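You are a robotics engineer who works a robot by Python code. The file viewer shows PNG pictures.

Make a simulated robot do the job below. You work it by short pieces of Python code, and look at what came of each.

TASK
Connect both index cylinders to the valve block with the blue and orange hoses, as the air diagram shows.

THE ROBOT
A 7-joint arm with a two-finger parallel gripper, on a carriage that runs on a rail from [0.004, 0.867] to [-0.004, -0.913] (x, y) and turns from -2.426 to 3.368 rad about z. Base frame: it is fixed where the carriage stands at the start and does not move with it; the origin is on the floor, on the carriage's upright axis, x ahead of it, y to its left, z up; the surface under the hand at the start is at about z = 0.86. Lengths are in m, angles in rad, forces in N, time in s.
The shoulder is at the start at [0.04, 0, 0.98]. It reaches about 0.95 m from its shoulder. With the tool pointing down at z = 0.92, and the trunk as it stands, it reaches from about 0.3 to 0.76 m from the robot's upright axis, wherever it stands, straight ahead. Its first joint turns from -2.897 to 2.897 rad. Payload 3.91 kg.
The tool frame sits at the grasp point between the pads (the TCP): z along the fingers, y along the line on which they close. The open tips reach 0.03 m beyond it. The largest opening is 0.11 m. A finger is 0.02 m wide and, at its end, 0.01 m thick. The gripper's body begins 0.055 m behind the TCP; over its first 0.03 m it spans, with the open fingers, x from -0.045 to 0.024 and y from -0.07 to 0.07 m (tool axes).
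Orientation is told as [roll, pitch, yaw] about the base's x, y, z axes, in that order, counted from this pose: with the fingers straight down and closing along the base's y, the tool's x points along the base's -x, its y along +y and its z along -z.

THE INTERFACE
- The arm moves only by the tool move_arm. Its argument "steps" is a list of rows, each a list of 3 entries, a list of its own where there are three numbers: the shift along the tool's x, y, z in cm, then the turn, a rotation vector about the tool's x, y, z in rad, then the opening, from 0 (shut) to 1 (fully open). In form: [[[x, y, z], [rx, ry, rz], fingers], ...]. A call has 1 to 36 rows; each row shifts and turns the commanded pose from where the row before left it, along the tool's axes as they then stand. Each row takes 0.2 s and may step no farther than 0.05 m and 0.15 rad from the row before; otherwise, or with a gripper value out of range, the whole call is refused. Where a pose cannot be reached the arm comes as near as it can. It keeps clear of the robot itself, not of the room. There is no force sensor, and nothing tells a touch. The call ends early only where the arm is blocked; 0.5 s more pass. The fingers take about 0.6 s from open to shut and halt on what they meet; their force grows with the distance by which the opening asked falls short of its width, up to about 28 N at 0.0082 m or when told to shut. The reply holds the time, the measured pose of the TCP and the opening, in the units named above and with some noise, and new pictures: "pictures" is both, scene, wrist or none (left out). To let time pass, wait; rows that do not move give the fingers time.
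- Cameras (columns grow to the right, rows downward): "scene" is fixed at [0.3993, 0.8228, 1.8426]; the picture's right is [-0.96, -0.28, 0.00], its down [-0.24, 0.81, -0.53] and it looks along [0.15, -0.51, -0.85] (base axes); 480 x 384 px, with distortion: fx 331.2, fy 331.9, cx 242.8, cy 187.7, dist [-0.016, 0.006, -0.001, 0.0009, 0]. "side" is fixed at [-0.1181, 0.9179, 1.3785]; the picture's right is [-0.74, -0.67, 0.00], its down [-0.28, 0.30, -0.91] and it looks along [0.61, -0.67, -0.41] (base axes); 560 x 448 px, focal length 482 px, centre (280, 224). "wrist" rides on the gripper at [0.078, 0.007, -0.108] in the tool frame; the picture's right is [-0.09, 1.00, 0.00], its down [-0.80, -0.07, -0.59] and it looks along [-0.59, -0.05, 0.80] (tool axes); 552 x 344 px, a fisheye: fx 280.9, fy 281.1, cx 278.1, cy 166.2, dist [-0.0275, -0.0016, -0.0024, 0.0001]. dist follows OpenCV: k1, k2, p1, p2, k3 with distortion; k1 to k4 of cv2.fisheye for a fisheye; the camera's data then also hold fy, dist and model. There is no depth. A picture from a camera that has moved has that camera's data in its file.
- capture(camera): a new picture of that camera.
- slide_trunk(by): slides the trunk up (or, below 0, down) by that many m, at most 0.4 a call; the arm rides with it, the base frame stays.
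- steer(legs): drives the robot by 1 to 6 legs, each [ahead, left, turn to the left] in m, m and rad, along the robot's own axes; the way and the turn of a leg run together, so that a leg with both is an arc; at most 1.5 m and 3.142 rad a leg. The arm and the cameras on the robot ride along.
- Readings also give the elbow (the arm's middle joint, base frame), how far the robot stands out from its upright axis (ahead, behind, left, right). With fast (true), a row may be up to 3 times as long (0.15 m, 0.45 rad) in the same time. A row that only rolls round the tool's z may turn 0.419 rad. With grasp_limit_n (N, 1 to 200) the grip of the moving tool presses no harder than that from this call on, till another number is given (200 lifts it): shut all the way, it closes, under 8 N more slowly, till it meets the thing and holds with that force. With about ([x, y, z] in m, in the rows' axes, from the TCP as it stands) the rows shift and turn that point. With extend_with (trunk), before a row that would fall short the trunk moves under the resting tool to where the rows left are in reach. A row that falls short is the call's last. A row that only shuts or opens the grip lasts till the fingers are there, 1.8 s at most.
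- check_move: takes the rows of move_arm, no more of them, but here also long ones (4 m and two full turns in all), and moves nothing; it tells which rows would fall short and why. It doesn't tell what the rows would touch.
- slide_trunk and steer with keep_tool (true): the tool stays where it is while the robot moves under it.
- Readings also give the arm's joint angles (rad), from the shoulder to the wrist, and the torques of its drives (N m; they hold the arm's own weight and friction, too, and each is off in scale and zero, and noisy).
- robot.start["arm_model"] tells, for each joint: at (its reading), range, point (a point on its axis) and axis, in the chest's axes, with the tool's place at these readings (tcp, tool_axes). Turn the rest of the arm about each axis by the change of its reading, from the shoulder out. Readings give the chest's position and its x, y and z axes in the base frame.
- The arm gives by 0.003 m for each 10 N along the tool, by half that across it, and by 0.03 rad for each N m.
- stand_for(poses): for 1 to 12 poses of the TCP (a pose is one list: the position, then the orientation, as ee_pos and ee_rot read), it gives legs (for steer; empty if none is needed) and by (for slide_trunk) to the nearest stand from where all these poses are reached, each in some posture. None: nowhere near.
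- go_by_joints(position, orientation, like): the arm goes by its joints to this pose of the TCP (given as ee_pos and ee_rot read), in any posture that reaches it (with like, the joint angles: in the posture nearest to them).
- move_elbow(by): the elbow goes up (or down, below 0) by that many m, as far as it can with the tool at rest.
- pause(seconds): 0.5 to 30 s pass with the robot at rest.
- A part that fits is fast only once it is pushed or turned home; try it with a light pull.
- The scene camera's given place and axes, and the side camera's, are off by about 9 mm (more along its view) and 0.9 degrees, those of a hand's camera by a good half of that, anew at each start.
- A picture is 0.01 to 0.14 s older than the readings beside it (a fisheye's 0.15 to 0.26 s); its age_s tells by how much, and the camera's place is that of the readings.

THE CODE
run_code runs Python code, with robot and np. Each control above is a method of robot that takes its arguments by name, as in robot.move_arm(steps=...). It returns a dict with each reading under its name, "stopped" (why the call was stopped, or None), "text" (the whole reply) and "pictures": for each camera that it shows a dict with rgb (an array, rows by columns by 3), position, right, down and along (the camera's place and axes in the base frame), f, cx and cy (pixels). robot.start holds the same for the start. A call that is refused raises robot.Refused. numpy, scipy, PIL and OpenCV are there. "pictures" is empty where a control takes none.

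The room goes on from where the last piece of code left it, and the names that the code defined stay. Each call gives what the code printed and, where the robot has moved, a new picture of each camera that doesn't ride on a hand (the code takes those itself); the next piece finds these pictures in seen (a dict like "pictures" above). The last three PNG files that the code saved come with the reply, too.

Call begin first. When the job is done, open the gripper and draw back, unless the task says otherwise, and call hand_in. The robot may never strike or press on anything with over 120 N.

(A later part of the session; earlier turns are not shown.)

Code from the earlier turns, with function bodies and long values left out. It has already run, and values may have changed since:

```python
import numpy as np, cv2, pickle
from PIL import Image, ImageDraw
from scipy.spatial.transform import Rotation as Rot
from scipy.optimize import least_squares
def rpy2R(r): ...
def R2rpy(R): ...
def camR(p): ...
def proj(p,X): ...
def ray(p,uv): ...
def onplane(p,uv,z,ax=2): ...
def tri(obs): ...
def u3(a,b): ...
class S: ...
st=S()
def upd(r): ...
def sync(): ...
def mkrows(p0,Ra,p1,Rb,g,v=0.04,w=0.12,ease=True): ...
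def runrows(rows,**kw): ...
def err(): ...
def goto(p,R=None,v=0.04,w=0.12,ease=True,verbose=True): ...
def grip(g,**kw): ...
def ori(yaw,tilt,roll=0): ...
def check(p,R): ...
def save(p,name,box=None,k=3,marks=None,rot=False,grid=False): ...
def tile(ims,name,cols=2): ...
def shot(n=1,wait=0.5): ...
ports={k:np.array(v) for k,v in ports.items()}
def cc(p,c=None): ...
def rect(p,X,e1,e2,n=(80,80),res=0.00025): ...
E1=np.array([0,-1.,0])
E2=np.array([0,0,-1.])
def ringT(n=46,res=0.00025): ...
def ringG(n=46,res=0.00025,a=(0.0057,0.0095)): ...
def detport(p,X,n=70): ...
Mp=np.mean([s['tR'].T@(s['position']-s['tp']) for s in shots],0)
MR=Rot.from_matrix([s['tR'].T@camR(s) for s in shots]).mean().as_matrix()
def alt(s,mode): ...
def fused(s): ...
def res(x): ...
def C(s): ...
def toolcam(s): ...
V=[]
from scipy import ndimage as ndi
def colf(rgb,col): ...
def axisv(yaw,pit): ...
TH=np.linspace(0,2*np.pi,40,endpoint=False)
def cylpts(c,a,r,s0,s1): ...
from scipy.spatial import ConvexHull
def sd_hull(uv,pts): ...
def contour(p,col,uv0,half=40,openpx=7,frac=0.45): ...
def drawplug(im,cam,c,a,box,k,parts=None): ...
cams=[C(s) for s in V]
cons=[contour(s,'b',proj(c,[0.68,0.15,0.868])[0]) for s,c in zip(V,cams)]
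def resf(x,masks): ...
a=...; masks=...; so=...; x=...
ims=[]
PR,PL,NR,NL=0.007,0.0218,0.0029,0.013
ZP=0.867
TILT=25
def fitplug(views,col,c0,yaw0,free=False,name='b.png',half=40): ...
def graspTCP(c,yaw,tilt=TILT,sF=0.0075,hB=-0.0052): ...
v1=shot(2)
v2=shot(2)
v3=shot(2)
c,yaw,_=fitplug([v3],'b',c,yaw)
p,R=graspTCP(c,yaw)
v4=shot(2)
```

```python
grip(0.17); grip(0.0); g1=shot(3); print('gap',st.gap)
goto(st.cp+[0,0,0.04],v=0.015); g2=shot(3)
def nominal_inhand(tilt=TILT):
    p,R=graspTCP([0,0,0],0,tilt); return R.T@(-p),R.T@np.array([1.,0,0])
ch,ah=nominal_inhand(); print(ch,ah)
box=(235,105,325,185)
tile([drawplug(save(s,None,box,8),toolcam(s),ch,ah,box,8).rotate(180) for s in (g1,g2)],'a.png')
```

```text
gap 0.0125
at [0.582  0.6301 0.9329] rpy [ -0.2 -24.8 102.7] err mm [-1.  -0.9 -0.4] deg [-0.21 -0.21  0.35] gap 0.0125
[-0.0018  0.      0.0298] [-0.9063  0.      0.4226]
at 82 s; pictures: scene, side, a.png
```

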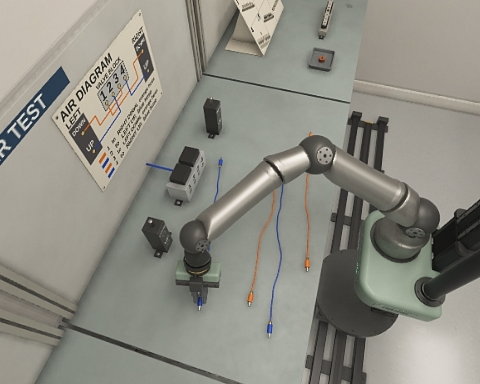

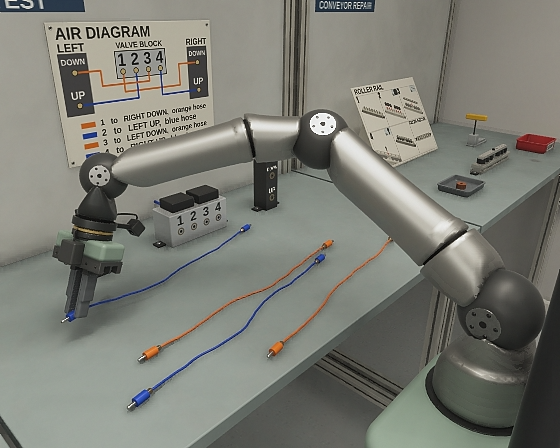

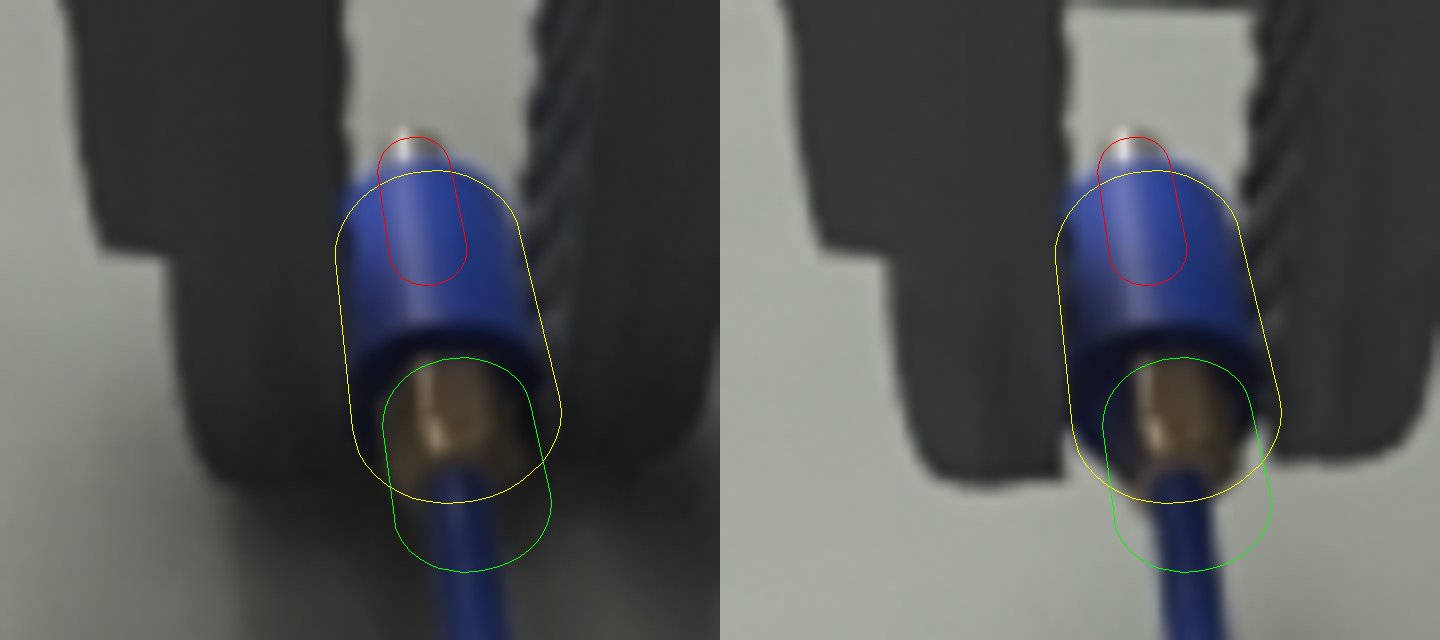

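```python
goto([0.55,0.75,0.94],v=0.025)
a=robot.capture(camera='scene')['pictures']['scene']
goto([0.55,0.62,1.0],ori(60,25),v=0.025,w=0.1)
b=robot.capture(camera='scene')['pictures']['scene']
goto([0.62,0.505,0.96],ori(0,25),v=0.025,w=0.1)
s=shot(2); save(s,'a.png',k=2,rot=True)
tile([save(x,None,(120,80,340,360),3) for x in (a,b)],'b.png')
```

```text
at [0.5493 0.7493 0.9391] rpy [ -0.2 -24.8 102.7] err mm [-0.7 -0.7 -0.9] deg [-0.21 -0.21  0.35] gap 0.0125
at [0.5488 0.6182 0.9999] rpy [ -0.2 -25.   60.2] err mm [-1.2 -1.8 -0.1] deg [-0.07 -0.2   0.12] gap 0.0125
at [0.6201 0.504  0.9601] rpy [ -0.1 -25.   -0.1] err mm [ 0.1 -1.   0.1] deg [-0.05 -0.04 -0.08] gap 0.0125
at 89 s; pictures: scene, side, a.png, b.png
```

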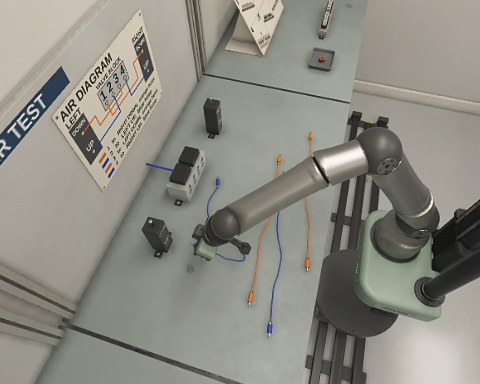

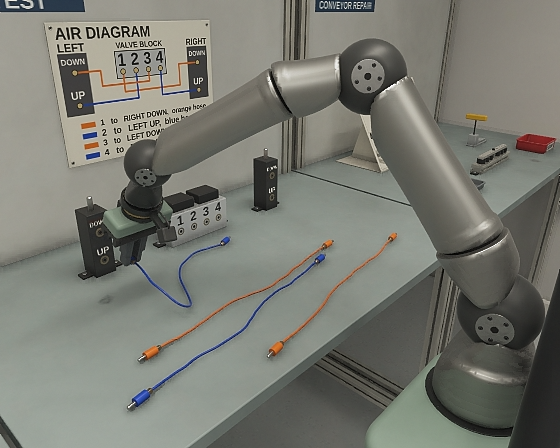

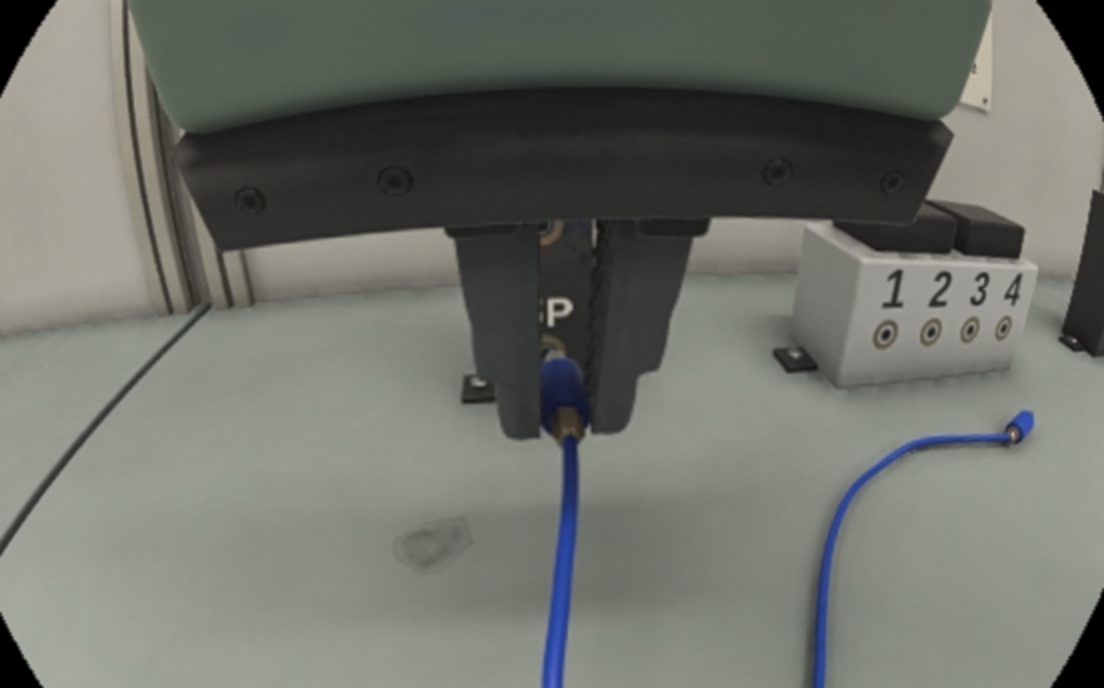

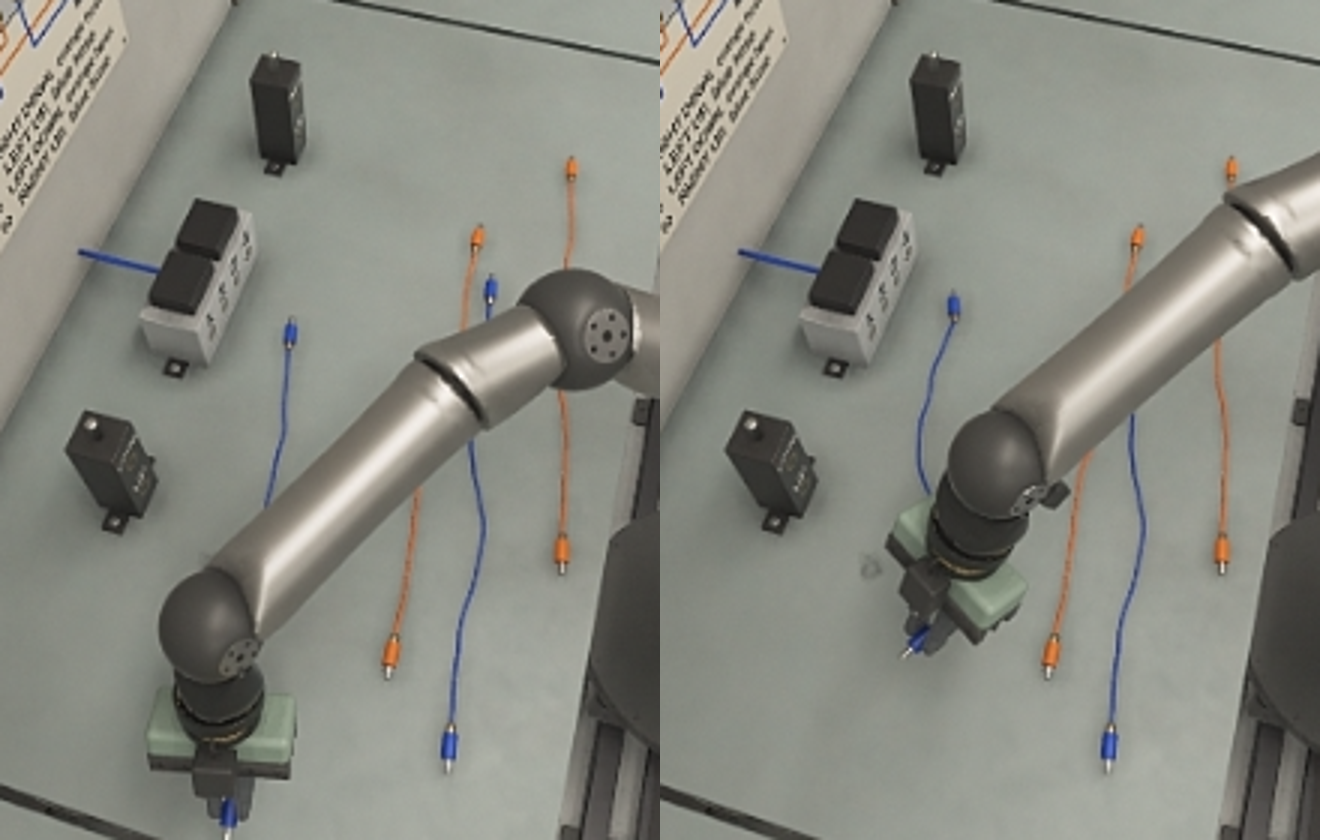

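```python
UPV=np.array([-np.sin(np.radians(TILT)),0,-np.cos(np.radians(TILT))])  # world-up in tool axes
RI=ori(-0.3,TILT)
hand=dict(c=ch+UPV*0.0007+[0,0.0004,0],a=ah)
def tipT(): return hand['c']+hand['a']*(PL/2+NL)
AX=axisv(np.radians(-0.3),0)
corr=np.zeros(3)
def at_port(k,d,v=0.02,**kw):
    return goto(ports[k]+AX*d+corr-RI@tipT(),RI,v=v,**kw)
def ring3(X,r): return X+r*(np.outer(np.cos(TH),E1)+np.outer(np.sin(TH),E2))
def viewport(s,k,box=(230,115,320,205),z=9,X=None):
    im=save(s,None,box,z); d=ImageDraw.Draw(im); c=C(s); X=ports[k] if X is None else X
    for r in (0.0034,0.0095):
        for u in (proj(c,ring3(X,r))-np.array(box[:2])+.5)*z-.5: d.ellipse([u[0]-1,u[1]-1,u[0]+1,u[1]+1],fill=(0,255,255))
    drawplug(im,toolcam(s),hand['c'],hand['a'],box,z,parts=[(PR,-PL/2,PL/2),(NR,PL/2,PL/2+NL)])
    return im.rotate(180)
at_port('LU',-0.04); s0=shot(3)
at_port('LU',-0.012,v=0.01); s1=shot(3)
tile([viewport(s0,'LU',z=8),viewport(s1,'LU',z=8)],'a.png')
print(st.tq)
```

```text
at [0.658  0.504  0.9216] rpy [ -0.1 -25.2   0.1] err mm [-1.  -0.3  1.1] deg [-0.05 -0.15  0.33] gap 0.0125
at [0.6871 0.5026 0.9205] rpy [ -0.1 -25.   -0.1] err mm [ 0.1 -1.6 -0. ] deg [-0.05 -0.04  0.22] gap 0.0125
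[  0.72 -16.91   2.    -7.85  -0.32  -0.31  -0.03]
at 93 s; pictures: scene, side, a.png
```

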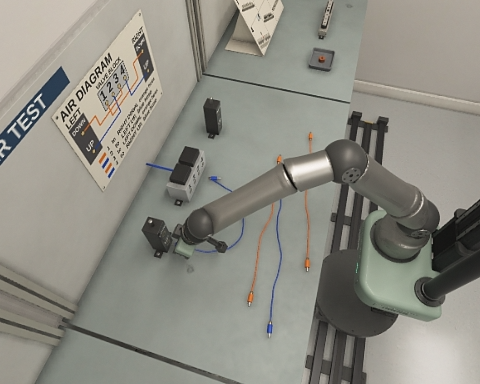

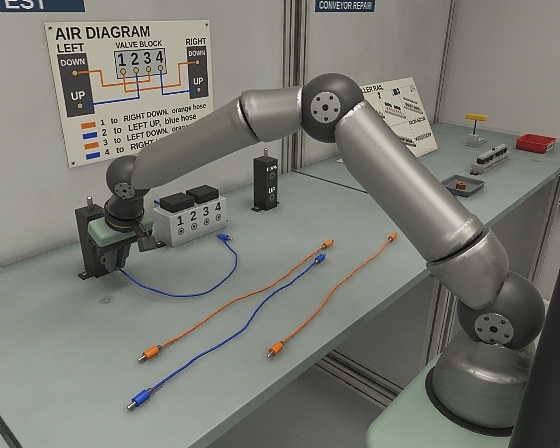

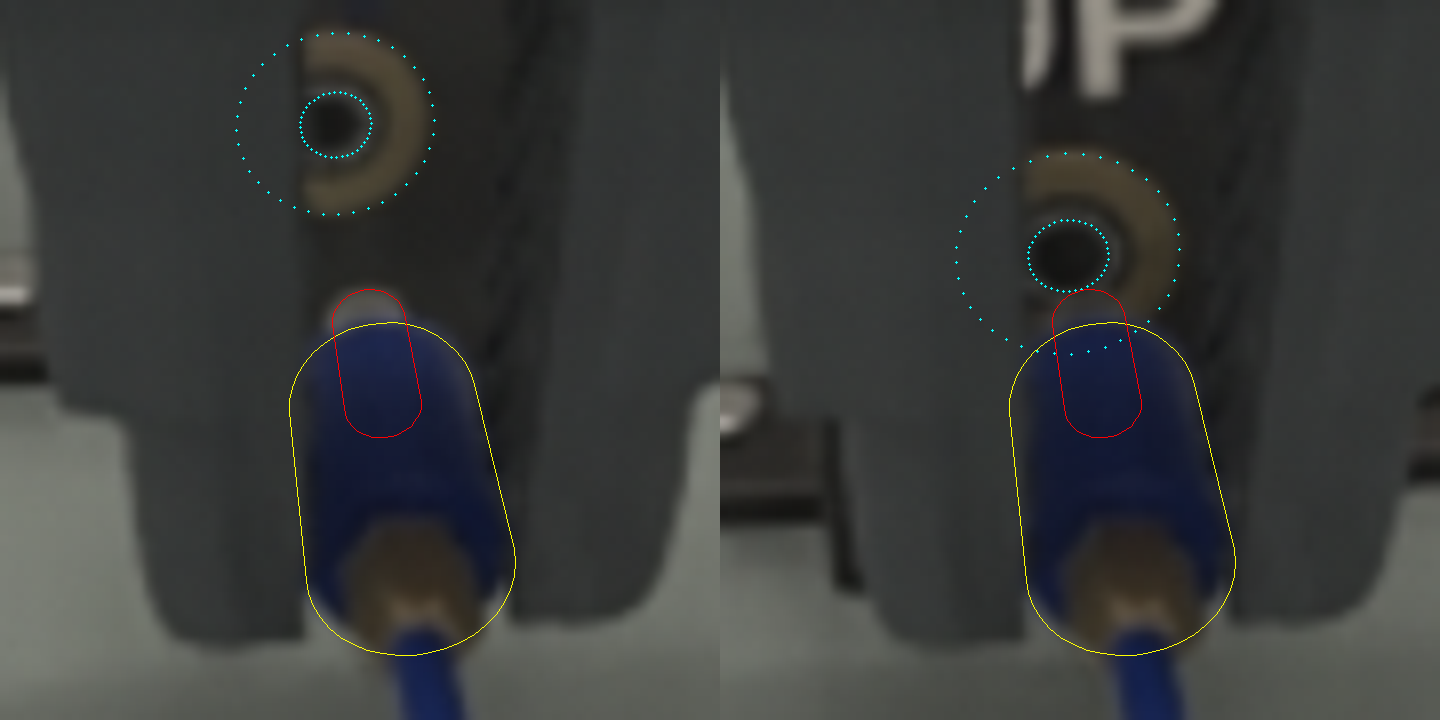

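```python
def port_off(s,k):
    # port seen in the picture, against the held plug's axis: (dy,dz) mm and distance
    c=C(s); X=ports[k]; n=60
    im=rect(c,X,E1,E2,(n,n)).astype(np.float32).mean(2)
    a=np.arange(-n,n+1)*.00025; A,B=np.meshgrid(a,a); W=X+A[...,None]*E1+B[...,None]*E2
    uv=proj(c,W.reshape(-1,3)); tc=toolcam(s); g=s['gap']/2+0.0005
    ok=np.ones(len(uv),bool)
    for y0,y1 in ((g,0.025),(-g,-0.025)):
        ok&=sd_hull(proj(tc,[[x,y+0.0005,z] for x in(-.01,.01) for y in (y0,y1) for z in (0.03,-0.04)]),uv)>1.5
    ok&=sd_hull(proj(tc,cylpts(hand['c'],hand['a'],PR,-PL/2,PL/2)),uv)>1.5
    ok&=sd_hull(proj(tc,cylpts(hand['c'],hand['a'],NR,PL/2,PL/2+NL)),uv)>1.5
    ok=ok.reshape(A.shape)&(np.hypot(A,B)<0.0125)
    dark=k[0] in 'LR'
    from scipy.special import erf
    def model(x):
        r=np.hypot(A-x[0]*1e-3,B-x[1]*1e-3)[ok]; e=[0.5*(1+erf((r-q)/0.0006)) for q in (0.0034,0.0057,0.0095)]
        M=np.stack([np.ones_like(r)]+e+[B[ok]*100],1); w=np.linalg.lstsq(M,im[ok],rcond=None)[0]; return M@w-im[ok]
    so=least_squares(model,[0,0],diff_step=None,x_scale=1.0)
    Y=X+E1*so.x[0]*1e-3+E2*so.x[1]*1e-3
    Rt=camR(c)@camR(tc).T; pt=c['position']-Rt@tc['position']
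    tip=pt+Rt@tipT(); d=Y-tip; d=d-AX*(d@AX)
    print(k,'seen-pred mm',so.x.round(2),'port-tip lateral mm',(d*1000).round(2),'dist',round(float((Y-tip)@AX*1000),1),'rms',so.fun.std().round(1))
    return d
port_off(s0,'LU'); d=port_off(s1,'LU')
corr=corr+d
at_port('LU',-0.006,v=0.005); s2=shot(3); d=port_off(s2,'LU')
tile([viewport(s2,'LU',z=8)],'a.png',1)
```

```text
LU seen-pred mm [-0.69 -0.22] port-tip lateral mm [ 0.    0.74 -0.19] dist 40.3 rms 5.0
LU seen-pred mm [ 0.03 -0.28] port-tip lateral mm [0.   0.76 0.04] dist 12.1 rms 5.0
at [0.6928 0.5044 0.9212] rpy [ -0.1 -25.    0.1] err mm [-0.2 -0.5  0.6] deg [-0.05 -0.04  0.33] gap 0.0125
LU seen-pred mm [ 0.31 -0.14] port-tip lateral mm [-0.   -0.06 -0.28] dist 6.2 rms 5.2
at 95 s; pictures: scene, side, a.png
```

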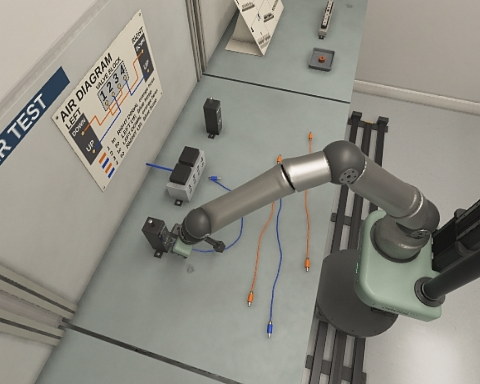

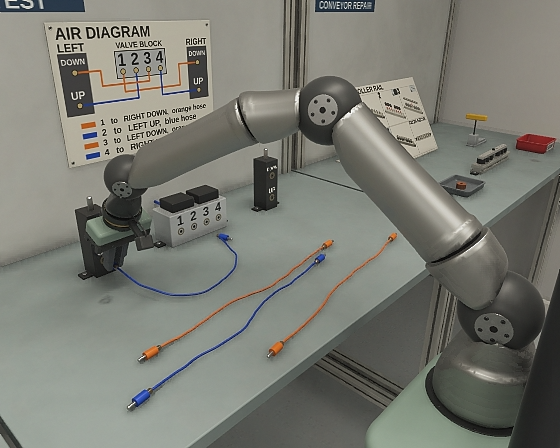

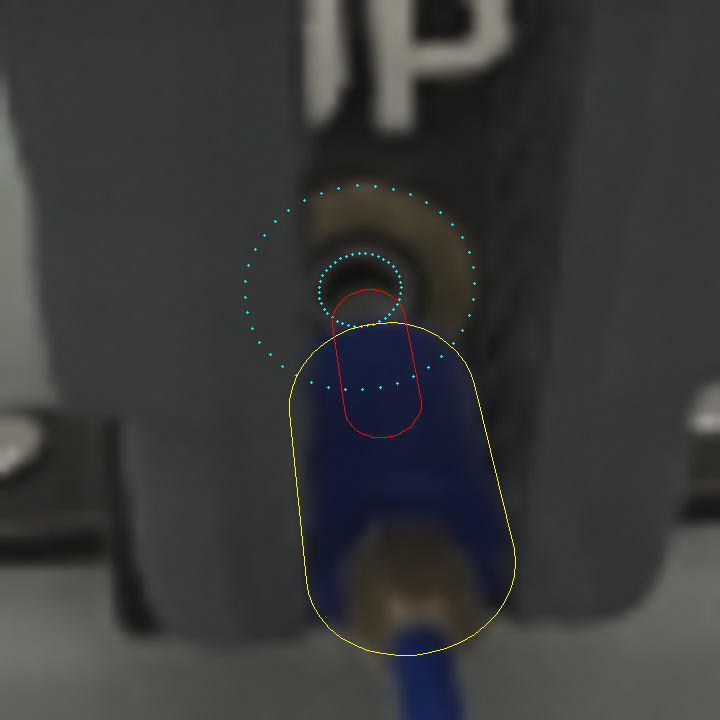

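```python
AM=robot.start['arm_model']
def fk(q):
    P=np.array(AM['point'],float);A=np.array(AM['axis'],float);t=np.array(AM['tcp'],float);T=np.array(AM['tool_axes'],float).T
    for i in range(7):
        R=Rot.from_rotvec(A[i]/np.linalg.norm(A[i])*(q[i]-AM['at'][i])).as_matrix()
        P[i+1:]=(P[i+1:]-P[i])@R.T+P[i];A[i+1:]=A[i+1:]@R.T;t=R@(t-P[i])+P[i];T=R@T
    return P,A,t,T
def avg_tq(n=2):
    L=[st.tq.copy()]
    for i in range(n-1): upd(robot.pause(seconds=0.5)); L.append(st.tq.copy())
    return np.mean(L,0)
def force(dtq):
    P,A,t,T=fk(st.q); t=t+T@hand['c']; J=np.cross(A,t-P)
    w=1/np.array([.3,.4,.25,.3,.1,.1,.1])
    return np.linalg.lstsq(J*w[:,None],dtq*w,rcond=None)[0]
def tipnow(s):
    c=C(s);tc=toolcam(s);Rt=camR(c)@camR(tc).T
    # without the commanded pose: camera-given and measured only
    a=[alt(s,m) for m in ['cam','meas']]; out=[]
    for x in a:
        R=camR(x)@MR.T; p=x['position']-R@Mp; out.append(p+R@tipT())
    return 0.6*out[0]+0.4*out[1]
log=[]
def step_in(k,d,tq0,v=0.002):
    at_port(k,d,v=v,verbose=False,ease=False); s=shot(2); tq=avg_tq(2)
    e=(tipnow(s)-ports[k])*1000
    print(f'd {d*1000:5.1f} tip-port',e.round(1),'F',force(tq-tq0).round(1),'rot',err()[1].round(2),'gap',st.gap,'fk',((lambda f:f[2]+f[3]@tipT())(fk(st.q))*1000).round(1))
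    log.append(s); return s
tq0=avg_tq(3)
S_=[step_in('LU',d,tq0) for d in (-0.003,0,0.002,0.004,0.006)]
tile([viewport(s,'LU',z=5) for s in S_],'a.png',3)
```

```text
d  -3.0 tip-port [-3.  -0.7  1.5] F [-0.4 -0.2  0.6] rot [-0.05 -0.15  0.33] gap 0.0125 fk [732.9 245.1 -84. ]
d   0.0 tip-port [ 0.1 -0.9  0.8] F [ 0.2 -0.5  0.6] rot [-0.05 -0.15  0.33] gap 0.0125 fk [735.7 244.3 -84.4]
d   2.0 tip-port [ 2.  -0.3  0. ] F [1.9 0.5 1.5] rot [-0.05  0.02  0.16] gap 0.0125 fk [737.9 243.8 -84.9]
d   4.0 tip-port [ 3.1 -0.5 -0.6] F [3.9 0.3 2.1] rot [0.05 0.25 0.44] gap 0.0125 fk [738.8 245.4 -85. ]
d   6.0 tip-port [ 4.5 -0.5  0.4] F [4.  0.5 1.7] rot [-0.05  0.25  0.39] gap 0.0125 fk [740.4 244.8 -85.3]
at 103 s; pictures: scene, side, a.png
```

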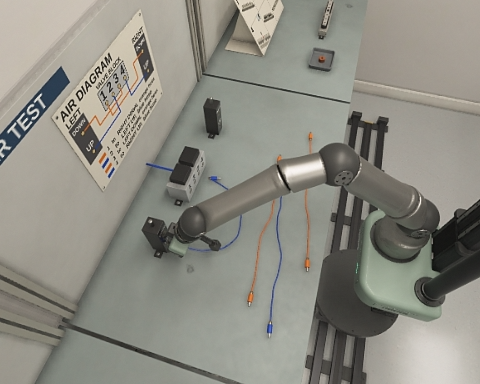

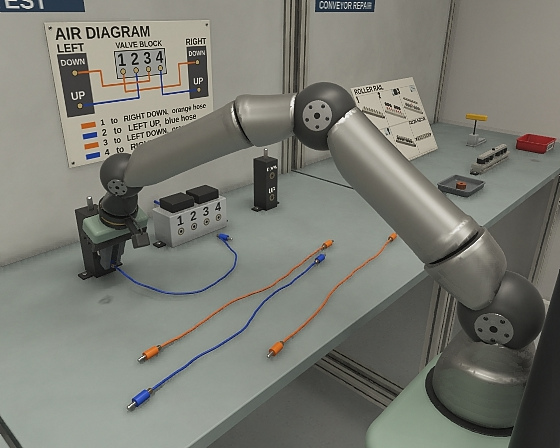

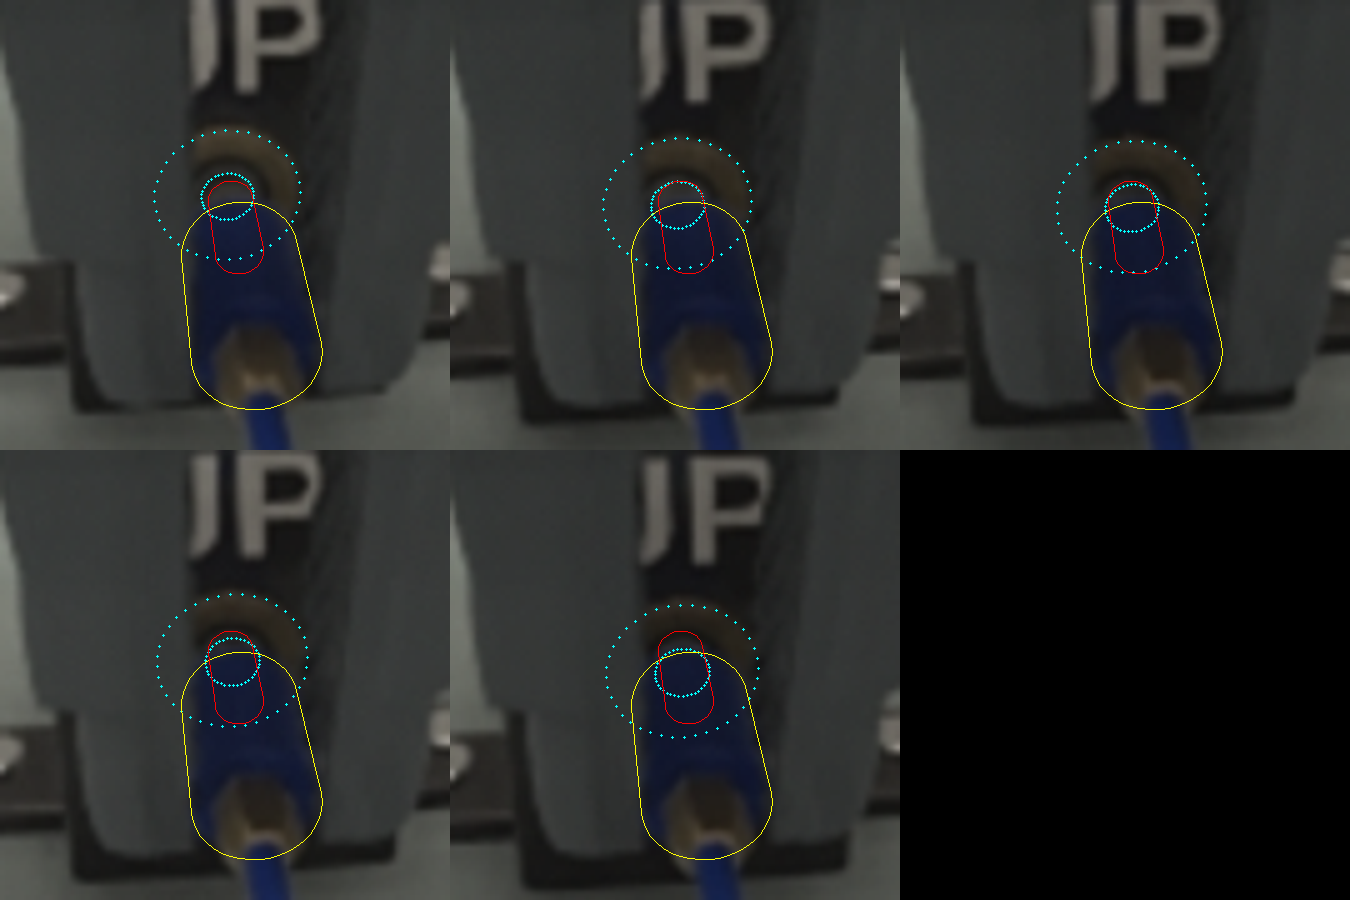

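```python
S_=[]
for d in (0.008,0.010,0.012,0.014,0.016,0.018):
    S_.append(step_in('LU',d,tq0))
    if force(st.tq-tq0)[0]>16: break
tile([viewport(s,'LU',z=5) for s in S_],'a.png',3)
```

```text
d   8.0 tip-port [ 6.7 -0.3 -0.5] F [6.2 0.5 1.8] rot [-0.1   0.36  0.42] gap 0.0125 fk [741.6 245.5 -85.2]
d  10.0 tip-port [ 7.4 -0.6  0.3] F [9.5 0.9 1.6] rot [-0.21  0.59  0.26] gap 0.0125 fk [742.7 245.1 -85.6]
d  12.0 tip-port [ 8.2 -0.1  0.3] F [11.7  1.8  1. ] rot [-0.15  0.59  0.29] gap 0.0125 fk [743.3 245.  -85.4]
d  14.0 tip-port [ 9.4 -1.1  0.4] F [11.3  1.3  1.8] rot [-0.15  0.59  0.29] gap 0.0125 fk [745.9 245.3 -85.7]
d  16.0 tip-port [11.9 -0.2  0.7] F [11.5  1.2  2.2] rot [-0.05  0.59  0.33] gap 0.0125 fk [748.3 245.  -85.7]
d  18.0 tip-port [12.2  0.  -0.1] F [15.7  1.5  1.9] rot [-0.1   0.82  0.25] gap 0.0125 fk [749.1 244.2 -85.5]
at 113 s; pictures: scene, side, a.png
```

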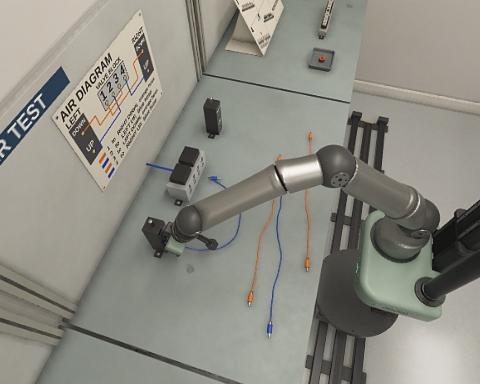

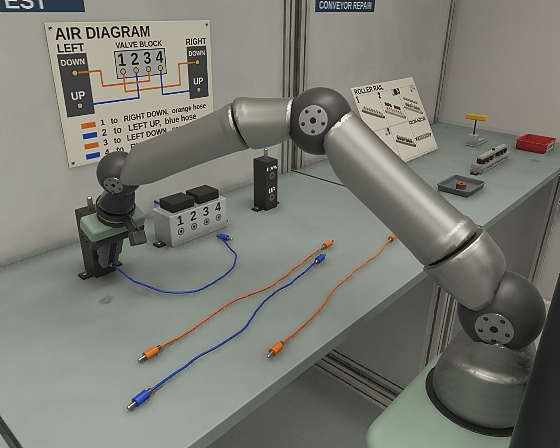

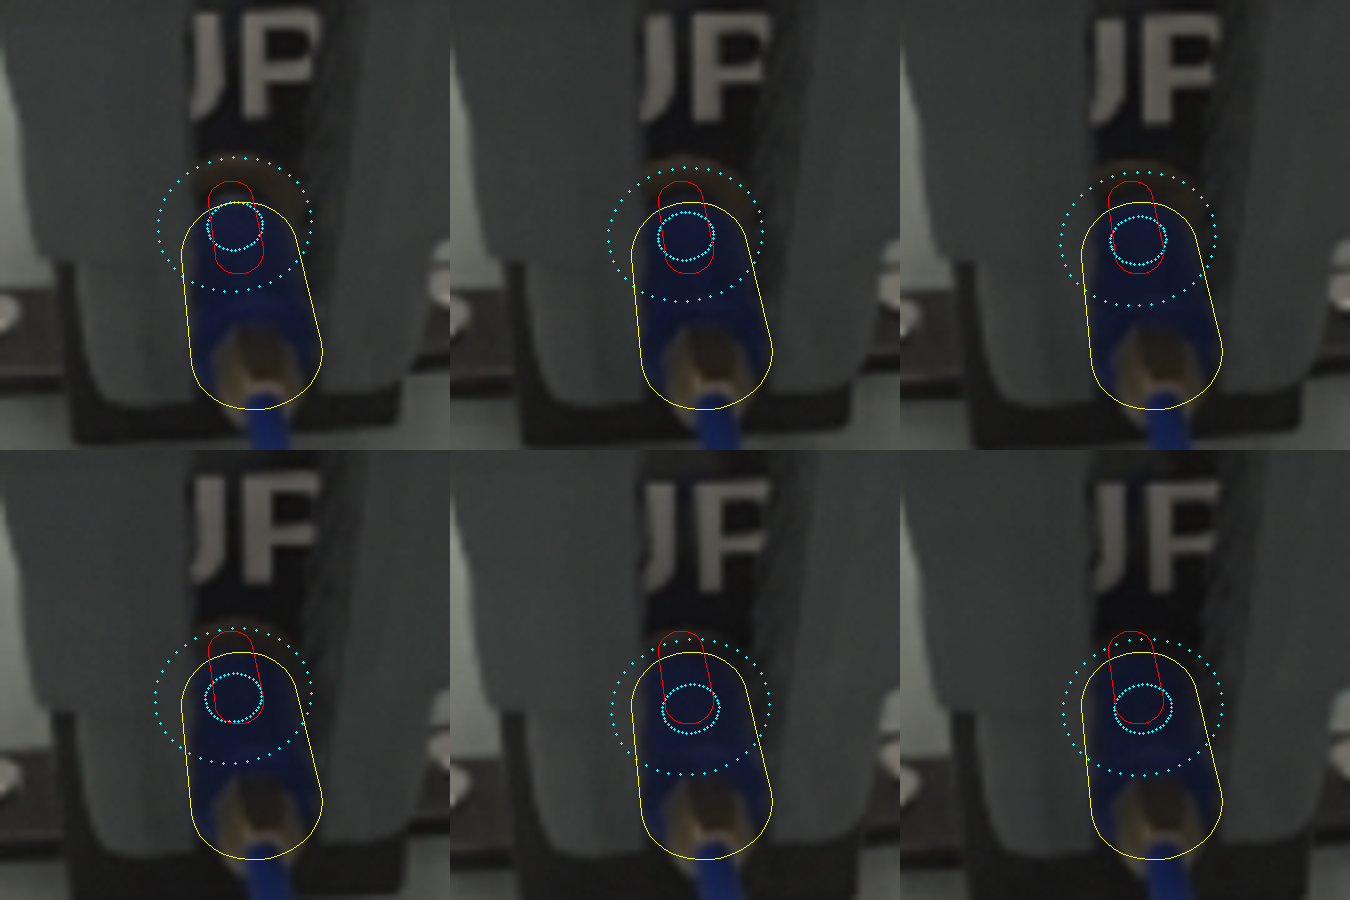

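```python
S_=[]
for d in (0.020,0.0215,0.016,0.012,0.010,0.0085,0.012):
    S_.append(step_in('LU',d,tq0))
tile([viewport(s,'LU',z=4) for s in S_],'a.png',4)
```

```text
d  20.0 tip-port [12.5 -0.4  0.7] F [20.9  2.6  0.8] rot [-0.31  0.99  0.16] gap 0.0125 fk [748.9 244.7 -86.3]
d  21.5 tip-port [12.5 -0.4  0.6] F [23.8  2.2 -0.5] rot [-0.26  1.17  0.24] gap 0.0125 fk [748.7 246.  -86.3]
d  16.0 tip-port [12.4 -0.3  0.1] F [10.1  1.2  2.5] rot [-0.16  0.42  0.34] gap 0.0125 fk [748.2 245.  -85.1]
d  12.0 tip-port [12.2 -0.3  0.5] F [-1.7 -1.1  2.5] rot [ 0.1  -0.1   0.41] gap 0.0125 fk [748.2 244.4 -84. ]
d  10.0 tip-port [13.2 -1.4  0.4] F [-7.7 -1.1  3. ] rot [ 0.1  -0.38  0.35] gap 0.0125 fk [747.3 244.8 -84.9]
d   8.5 tip-port [12.9 -1.1  0.2] F [-10.3  -2.4   3.4] rot [ 0.05 -0.5   0.04] gap 0.0125 fk [747.7 244.  -84.2]
d  12.0 tip-port [12.9 -0.6  0.3] F [-2.6 -1.4  2.3] rot [-0.   -0.15  0.01] gap 0.0125 fk [747.4 245.1 -84.4]
at 123 s; pictures: scene, side, a.png
```

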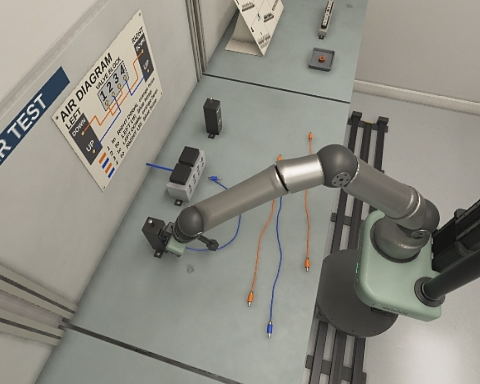

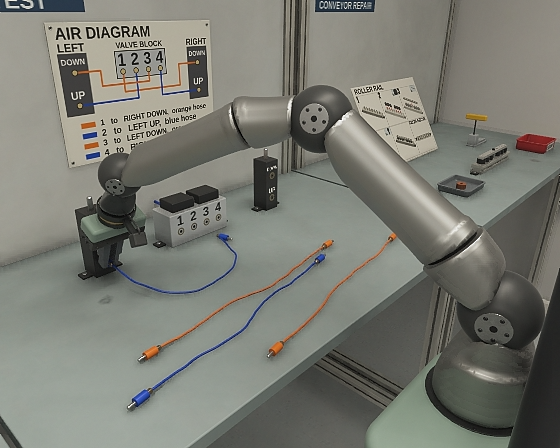

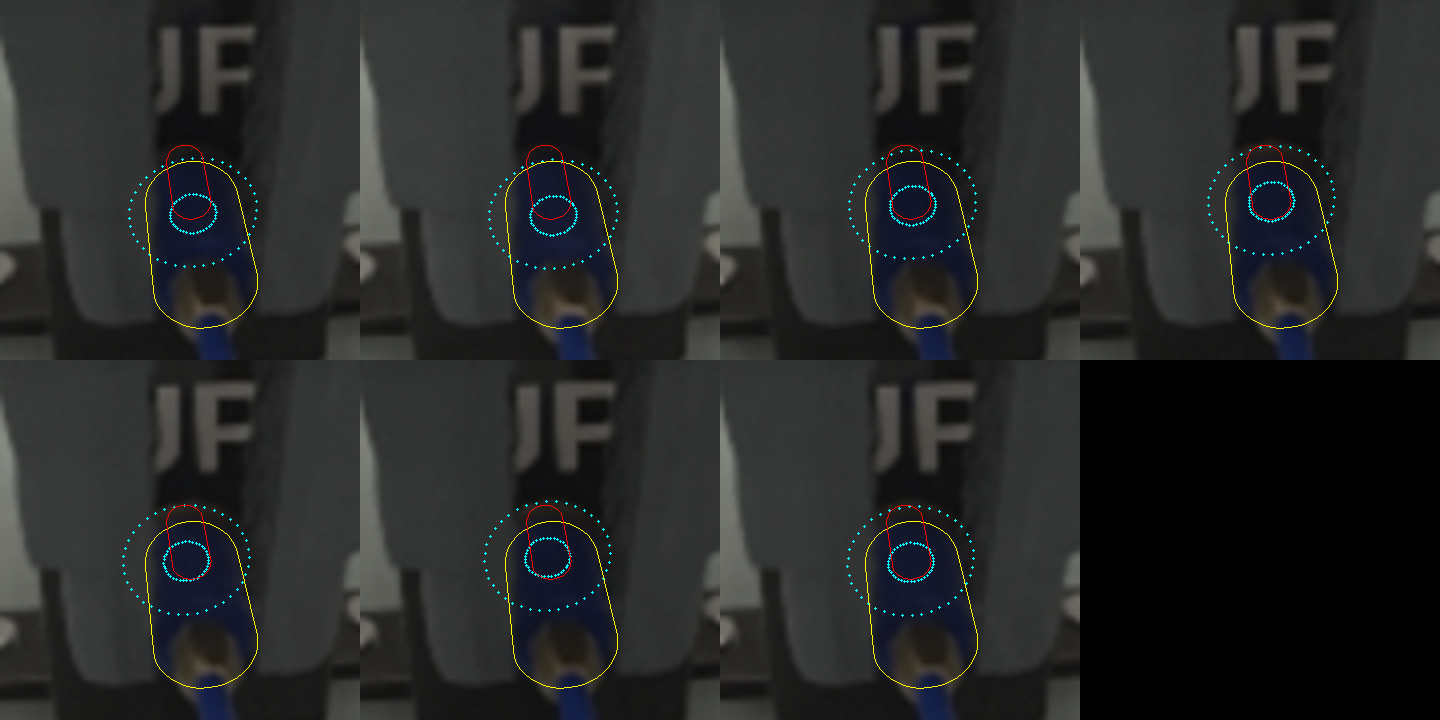

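```python
def release(k,d=0.0128):
    at_port(k,d,v=0.002,verbose=False); grip(0.22); upd(robot.pause(seconds=0.5))
    goto(st.cp-RI[:,2]*0.05,v=0.012)
release('LU')
grip(0.6)
goto([0.66,0.46,0.96],ori(30,25)); s=shot(3)
uv=proj(C(s),ports['LU'])[0]; im1=save(s,None,(uv[0]-45,uv[1]-40,uv[0]+45,uv[1]+40),7,rot=True)
goto([0.64,0.26,0.96],ori(0,25)); v1=shot(2)
tile([im1,save(v1,None,k=2,rot=True)],'a.png',2)
def findplugs(s,col,z=ZP):
    f=colf(s['rgb'],col); f=cv2.resize(f,None,fx=3,fy=3); c=C(s) if 'tp' in s else s
    m=(f>35).astype(np.uint8); dt=cv2.distanceTransform(m,cv2.DIST_L2,5)/3
    pk=(dt==ndi.maximum_filter(dt,31))&(dt>1.2); out=[]
    for y,x in zip(*np.nonzero(pk)):
        uv=np.array([(x+.5)/3-.5,(y+.5)/3-.5]); X=onplane(c,uv,z)[0]; r=dt[y,x]*np.linalg.norm(X-c['position'])/c['f']
        if 0.0045<r<0.01 and (X-c['position'])@c['along']>0 and not any(np.linalg.norm(X-o)<0.02 for o in out): out.append(X)
    return out
print(findplugs(v1,'b'))
```

```text
at [0.6916 0.5033 0.968 ] rpy [  0.1 -24.9  -0.4] err mm [ 0.9 -1.6  2.1] deg [ 0.05  0.13 -0.08] gap 0.0242
at [0.6599 0.4592 0.9614] rpy [ -0.5 -24.8  30.1] err mm [-0.1 -0.8  1.4] deg [-0.46 -0.04 -0.11] gap 0.0654
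at [0.6397 0.2586 0.9617] rpy [  0.1 -25.2   0.3] err mm [-0.3 -1.4  1.7] deg [ 0.1  -0.21  0.34] gap 0.0654
[array([0.689 , 0.2279, 0.867 ]), array([0.772 , 0.5586, 0.867 ])]
at 132 s; pictures: scene, side
```

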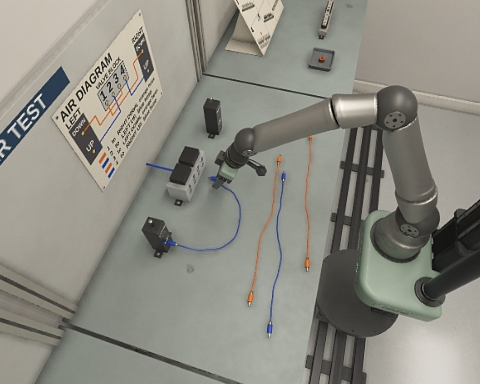

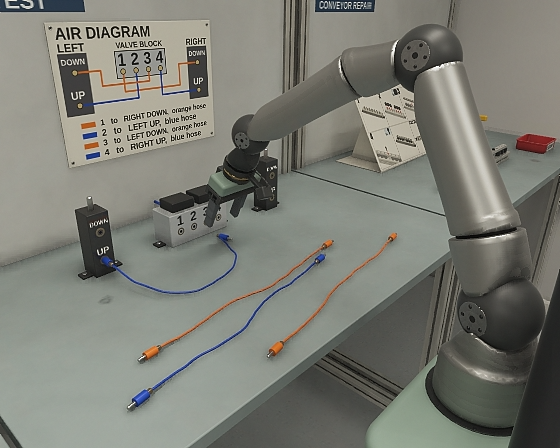

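```python
tile([im1,save(v1,None,(140,40,420,230),3,rot=True)],'a.png',2)
c,yaw,_=fitplug([v1],'b',np.array([0.689,0.228,ZP]),0)
```

```text
plug [0.6834 0.2262 0.867 ] yaw,pitch [16.  0.] rms 1.24
at 132 s; pictures: a.png, b.png
```

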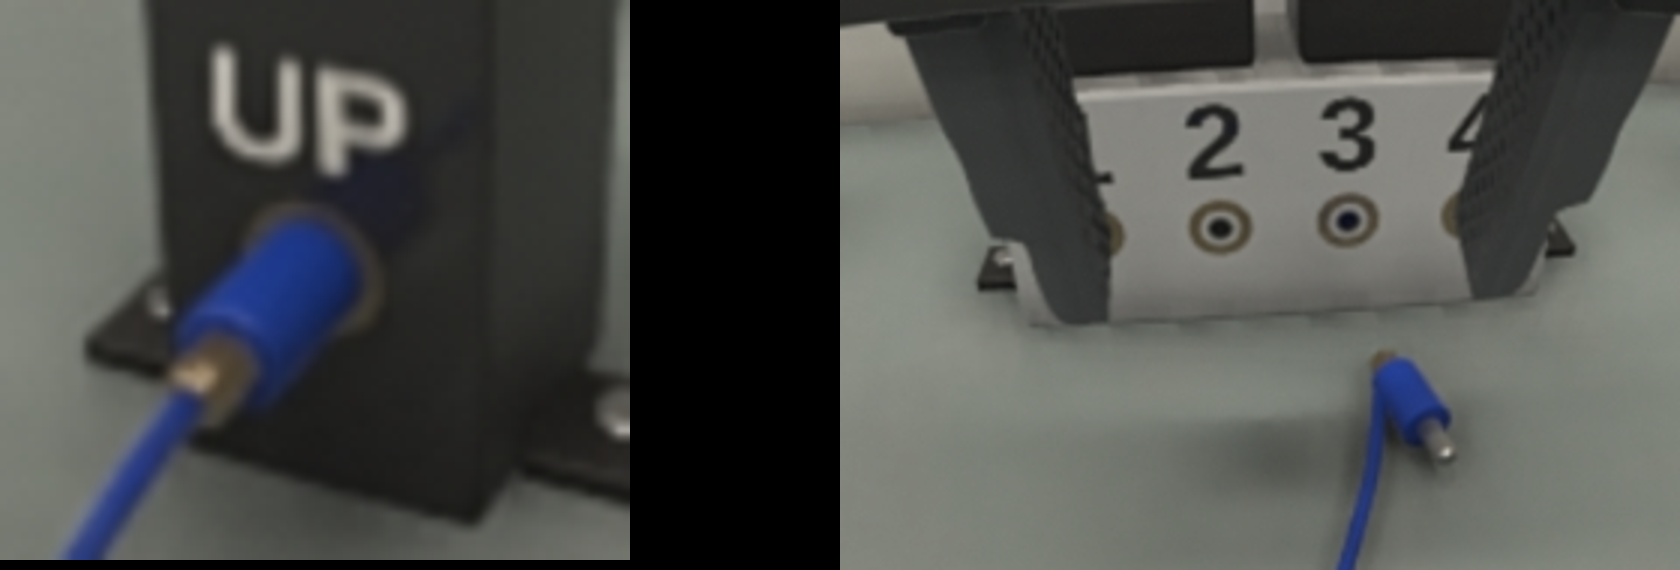

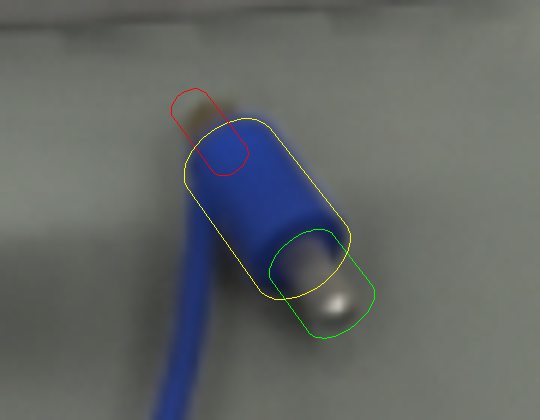

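```python
def topview(s,x0,x1,y0,y1,z=0.863,res=0.0005,name=None,marks=()):
    c=C(s) if 'tp' in s else s
    a=rect(c,[(x0+x1)/2,(y0+y1)/2,z],[0,-1,0],[-1,0,0],(int((y1-y0)/2/res),int((x1-x0)/2/res)),res)
    im=Image.fromarray(a); d=ImageDraw.Draw(im)
    stp=0.02 if (x1-x0)<0.3 else 0.05
    for x in np.arange(np.ceil(x0/stp)*stp,x1,stp):
        Y=(x1-x)/res; d.line([0,Y,10,Y],fill=(255,255,0)); d.text((12,Y-5),f'{x:.2f}',fill=(255,255,0))
        for y in np.arange(np.ceil(y0/stp)*stp,y1,stp): X=(y1-y)/res; d.point([(X,Y),(X+1,Y),(X,Y+1),(X+1,Y+1)],fill=(255,255,0))
    for y in np.arange(np.ceil(y0/stp)*stp,y1,stp):
        X=(y1-y)/res; d.line([X,0,X,10],fill=(255,255,0)); d.text((X-10,12),f'{y:.2f}',fill=(255,255,0))
    for m in marks: X=(y1-m[1])/res;Y=(x1-m[0])/res; d.ellipse([X-3,Y-3,X+3,Y+3],outline=(255,0,0))
    if name: im.save(name)
    return im
goto([0.62,0.25,0.95],ori(0,5)); v1=shot(2)
topview(v1,0.50,0.74,0.14,0.42,res=0.0003,name='a.png')
```

```text
at [0.6204 0.2494 0.9509] rpy [ 0.  -5.2  0. ] err mm [ 0.4 -0.6  0.9] deg [-0.   -0.21  0.  ] gap 0.0654
at 134 s; pictures: scene, side, a.png
```

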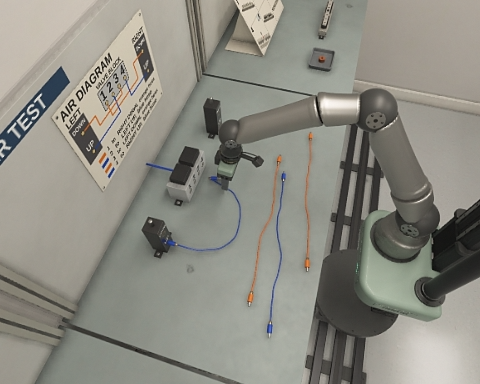

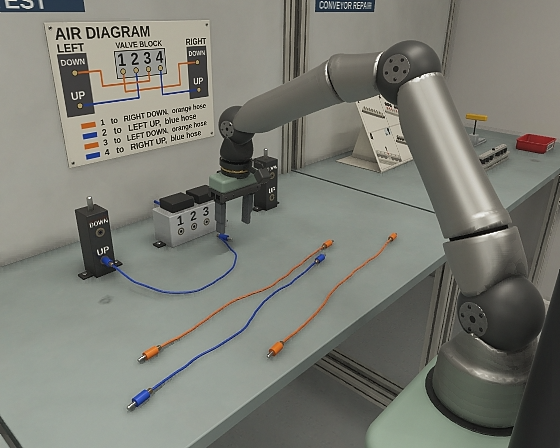

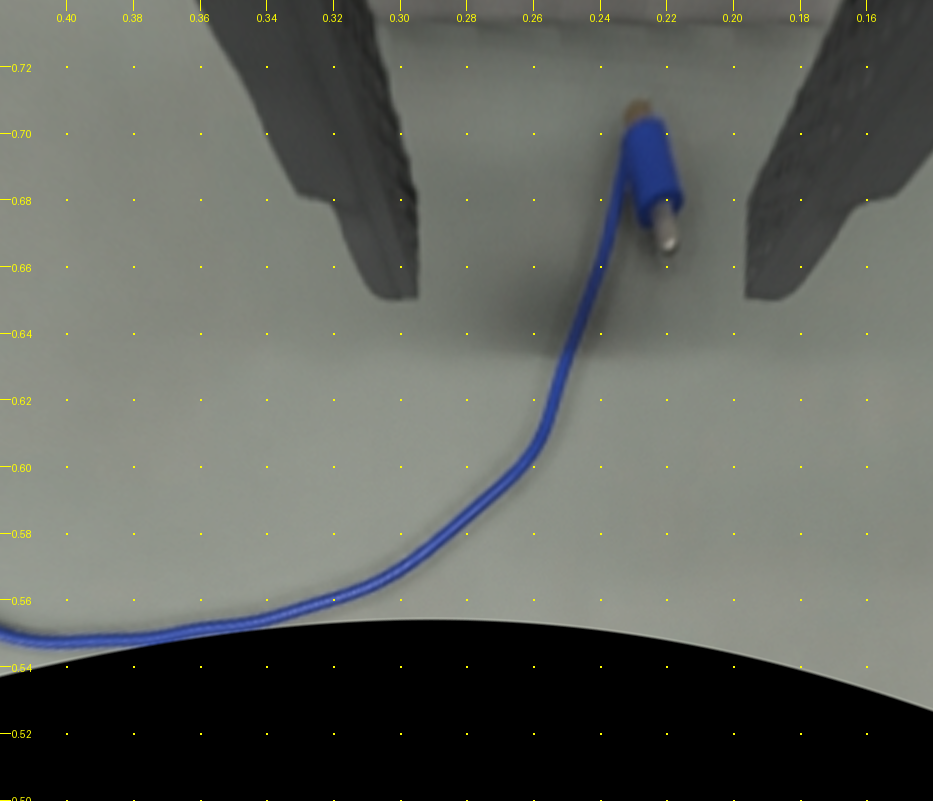

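```python
grip(0.2)
R=ori(-19,5); P=np.array([0.636,0.2478,0.8606])-R@np.array([0.0,0,0.03])+[0,0,0.0009]
goto(P+[0,0,0.015],R,v=0.02); goto(P,R,v=0.005); s1=shot(1)
grip(0.015); upd(robot.pause(seconds=0.5)); print(st.gap)
goto(P+[0,0,0.015],v=0.008); s2=shot(1)
tile([save(s,None,(190,80,370,220),4,rot=True) for s in (s1,s2)],'a.png')
```

```text
at [0.6323 0.2479 0.9076] rpy [  0.1  -5.2 -19. ] err mm [-1.2 -0.8  1.2] deg [ 0.   -0.17 -0.02] gap 0.0219
at [0.6336 0.2479 0.8926] rpy [  0.   -5.1 -18.9] err mm [ 0.1 -0.8  1.2] deg [-0.03 -0.09  0.15] gap 0.0219
0.0024
at [0.6339 0.2473 0.9084] rpy [  0.   -5.1 -18.9] err mm [ 0.4 -1.4  2. ] deg [-0.03 -0.09  0.15] gap 0.0024
at 141 s; pictures: scene, side, a.png
```

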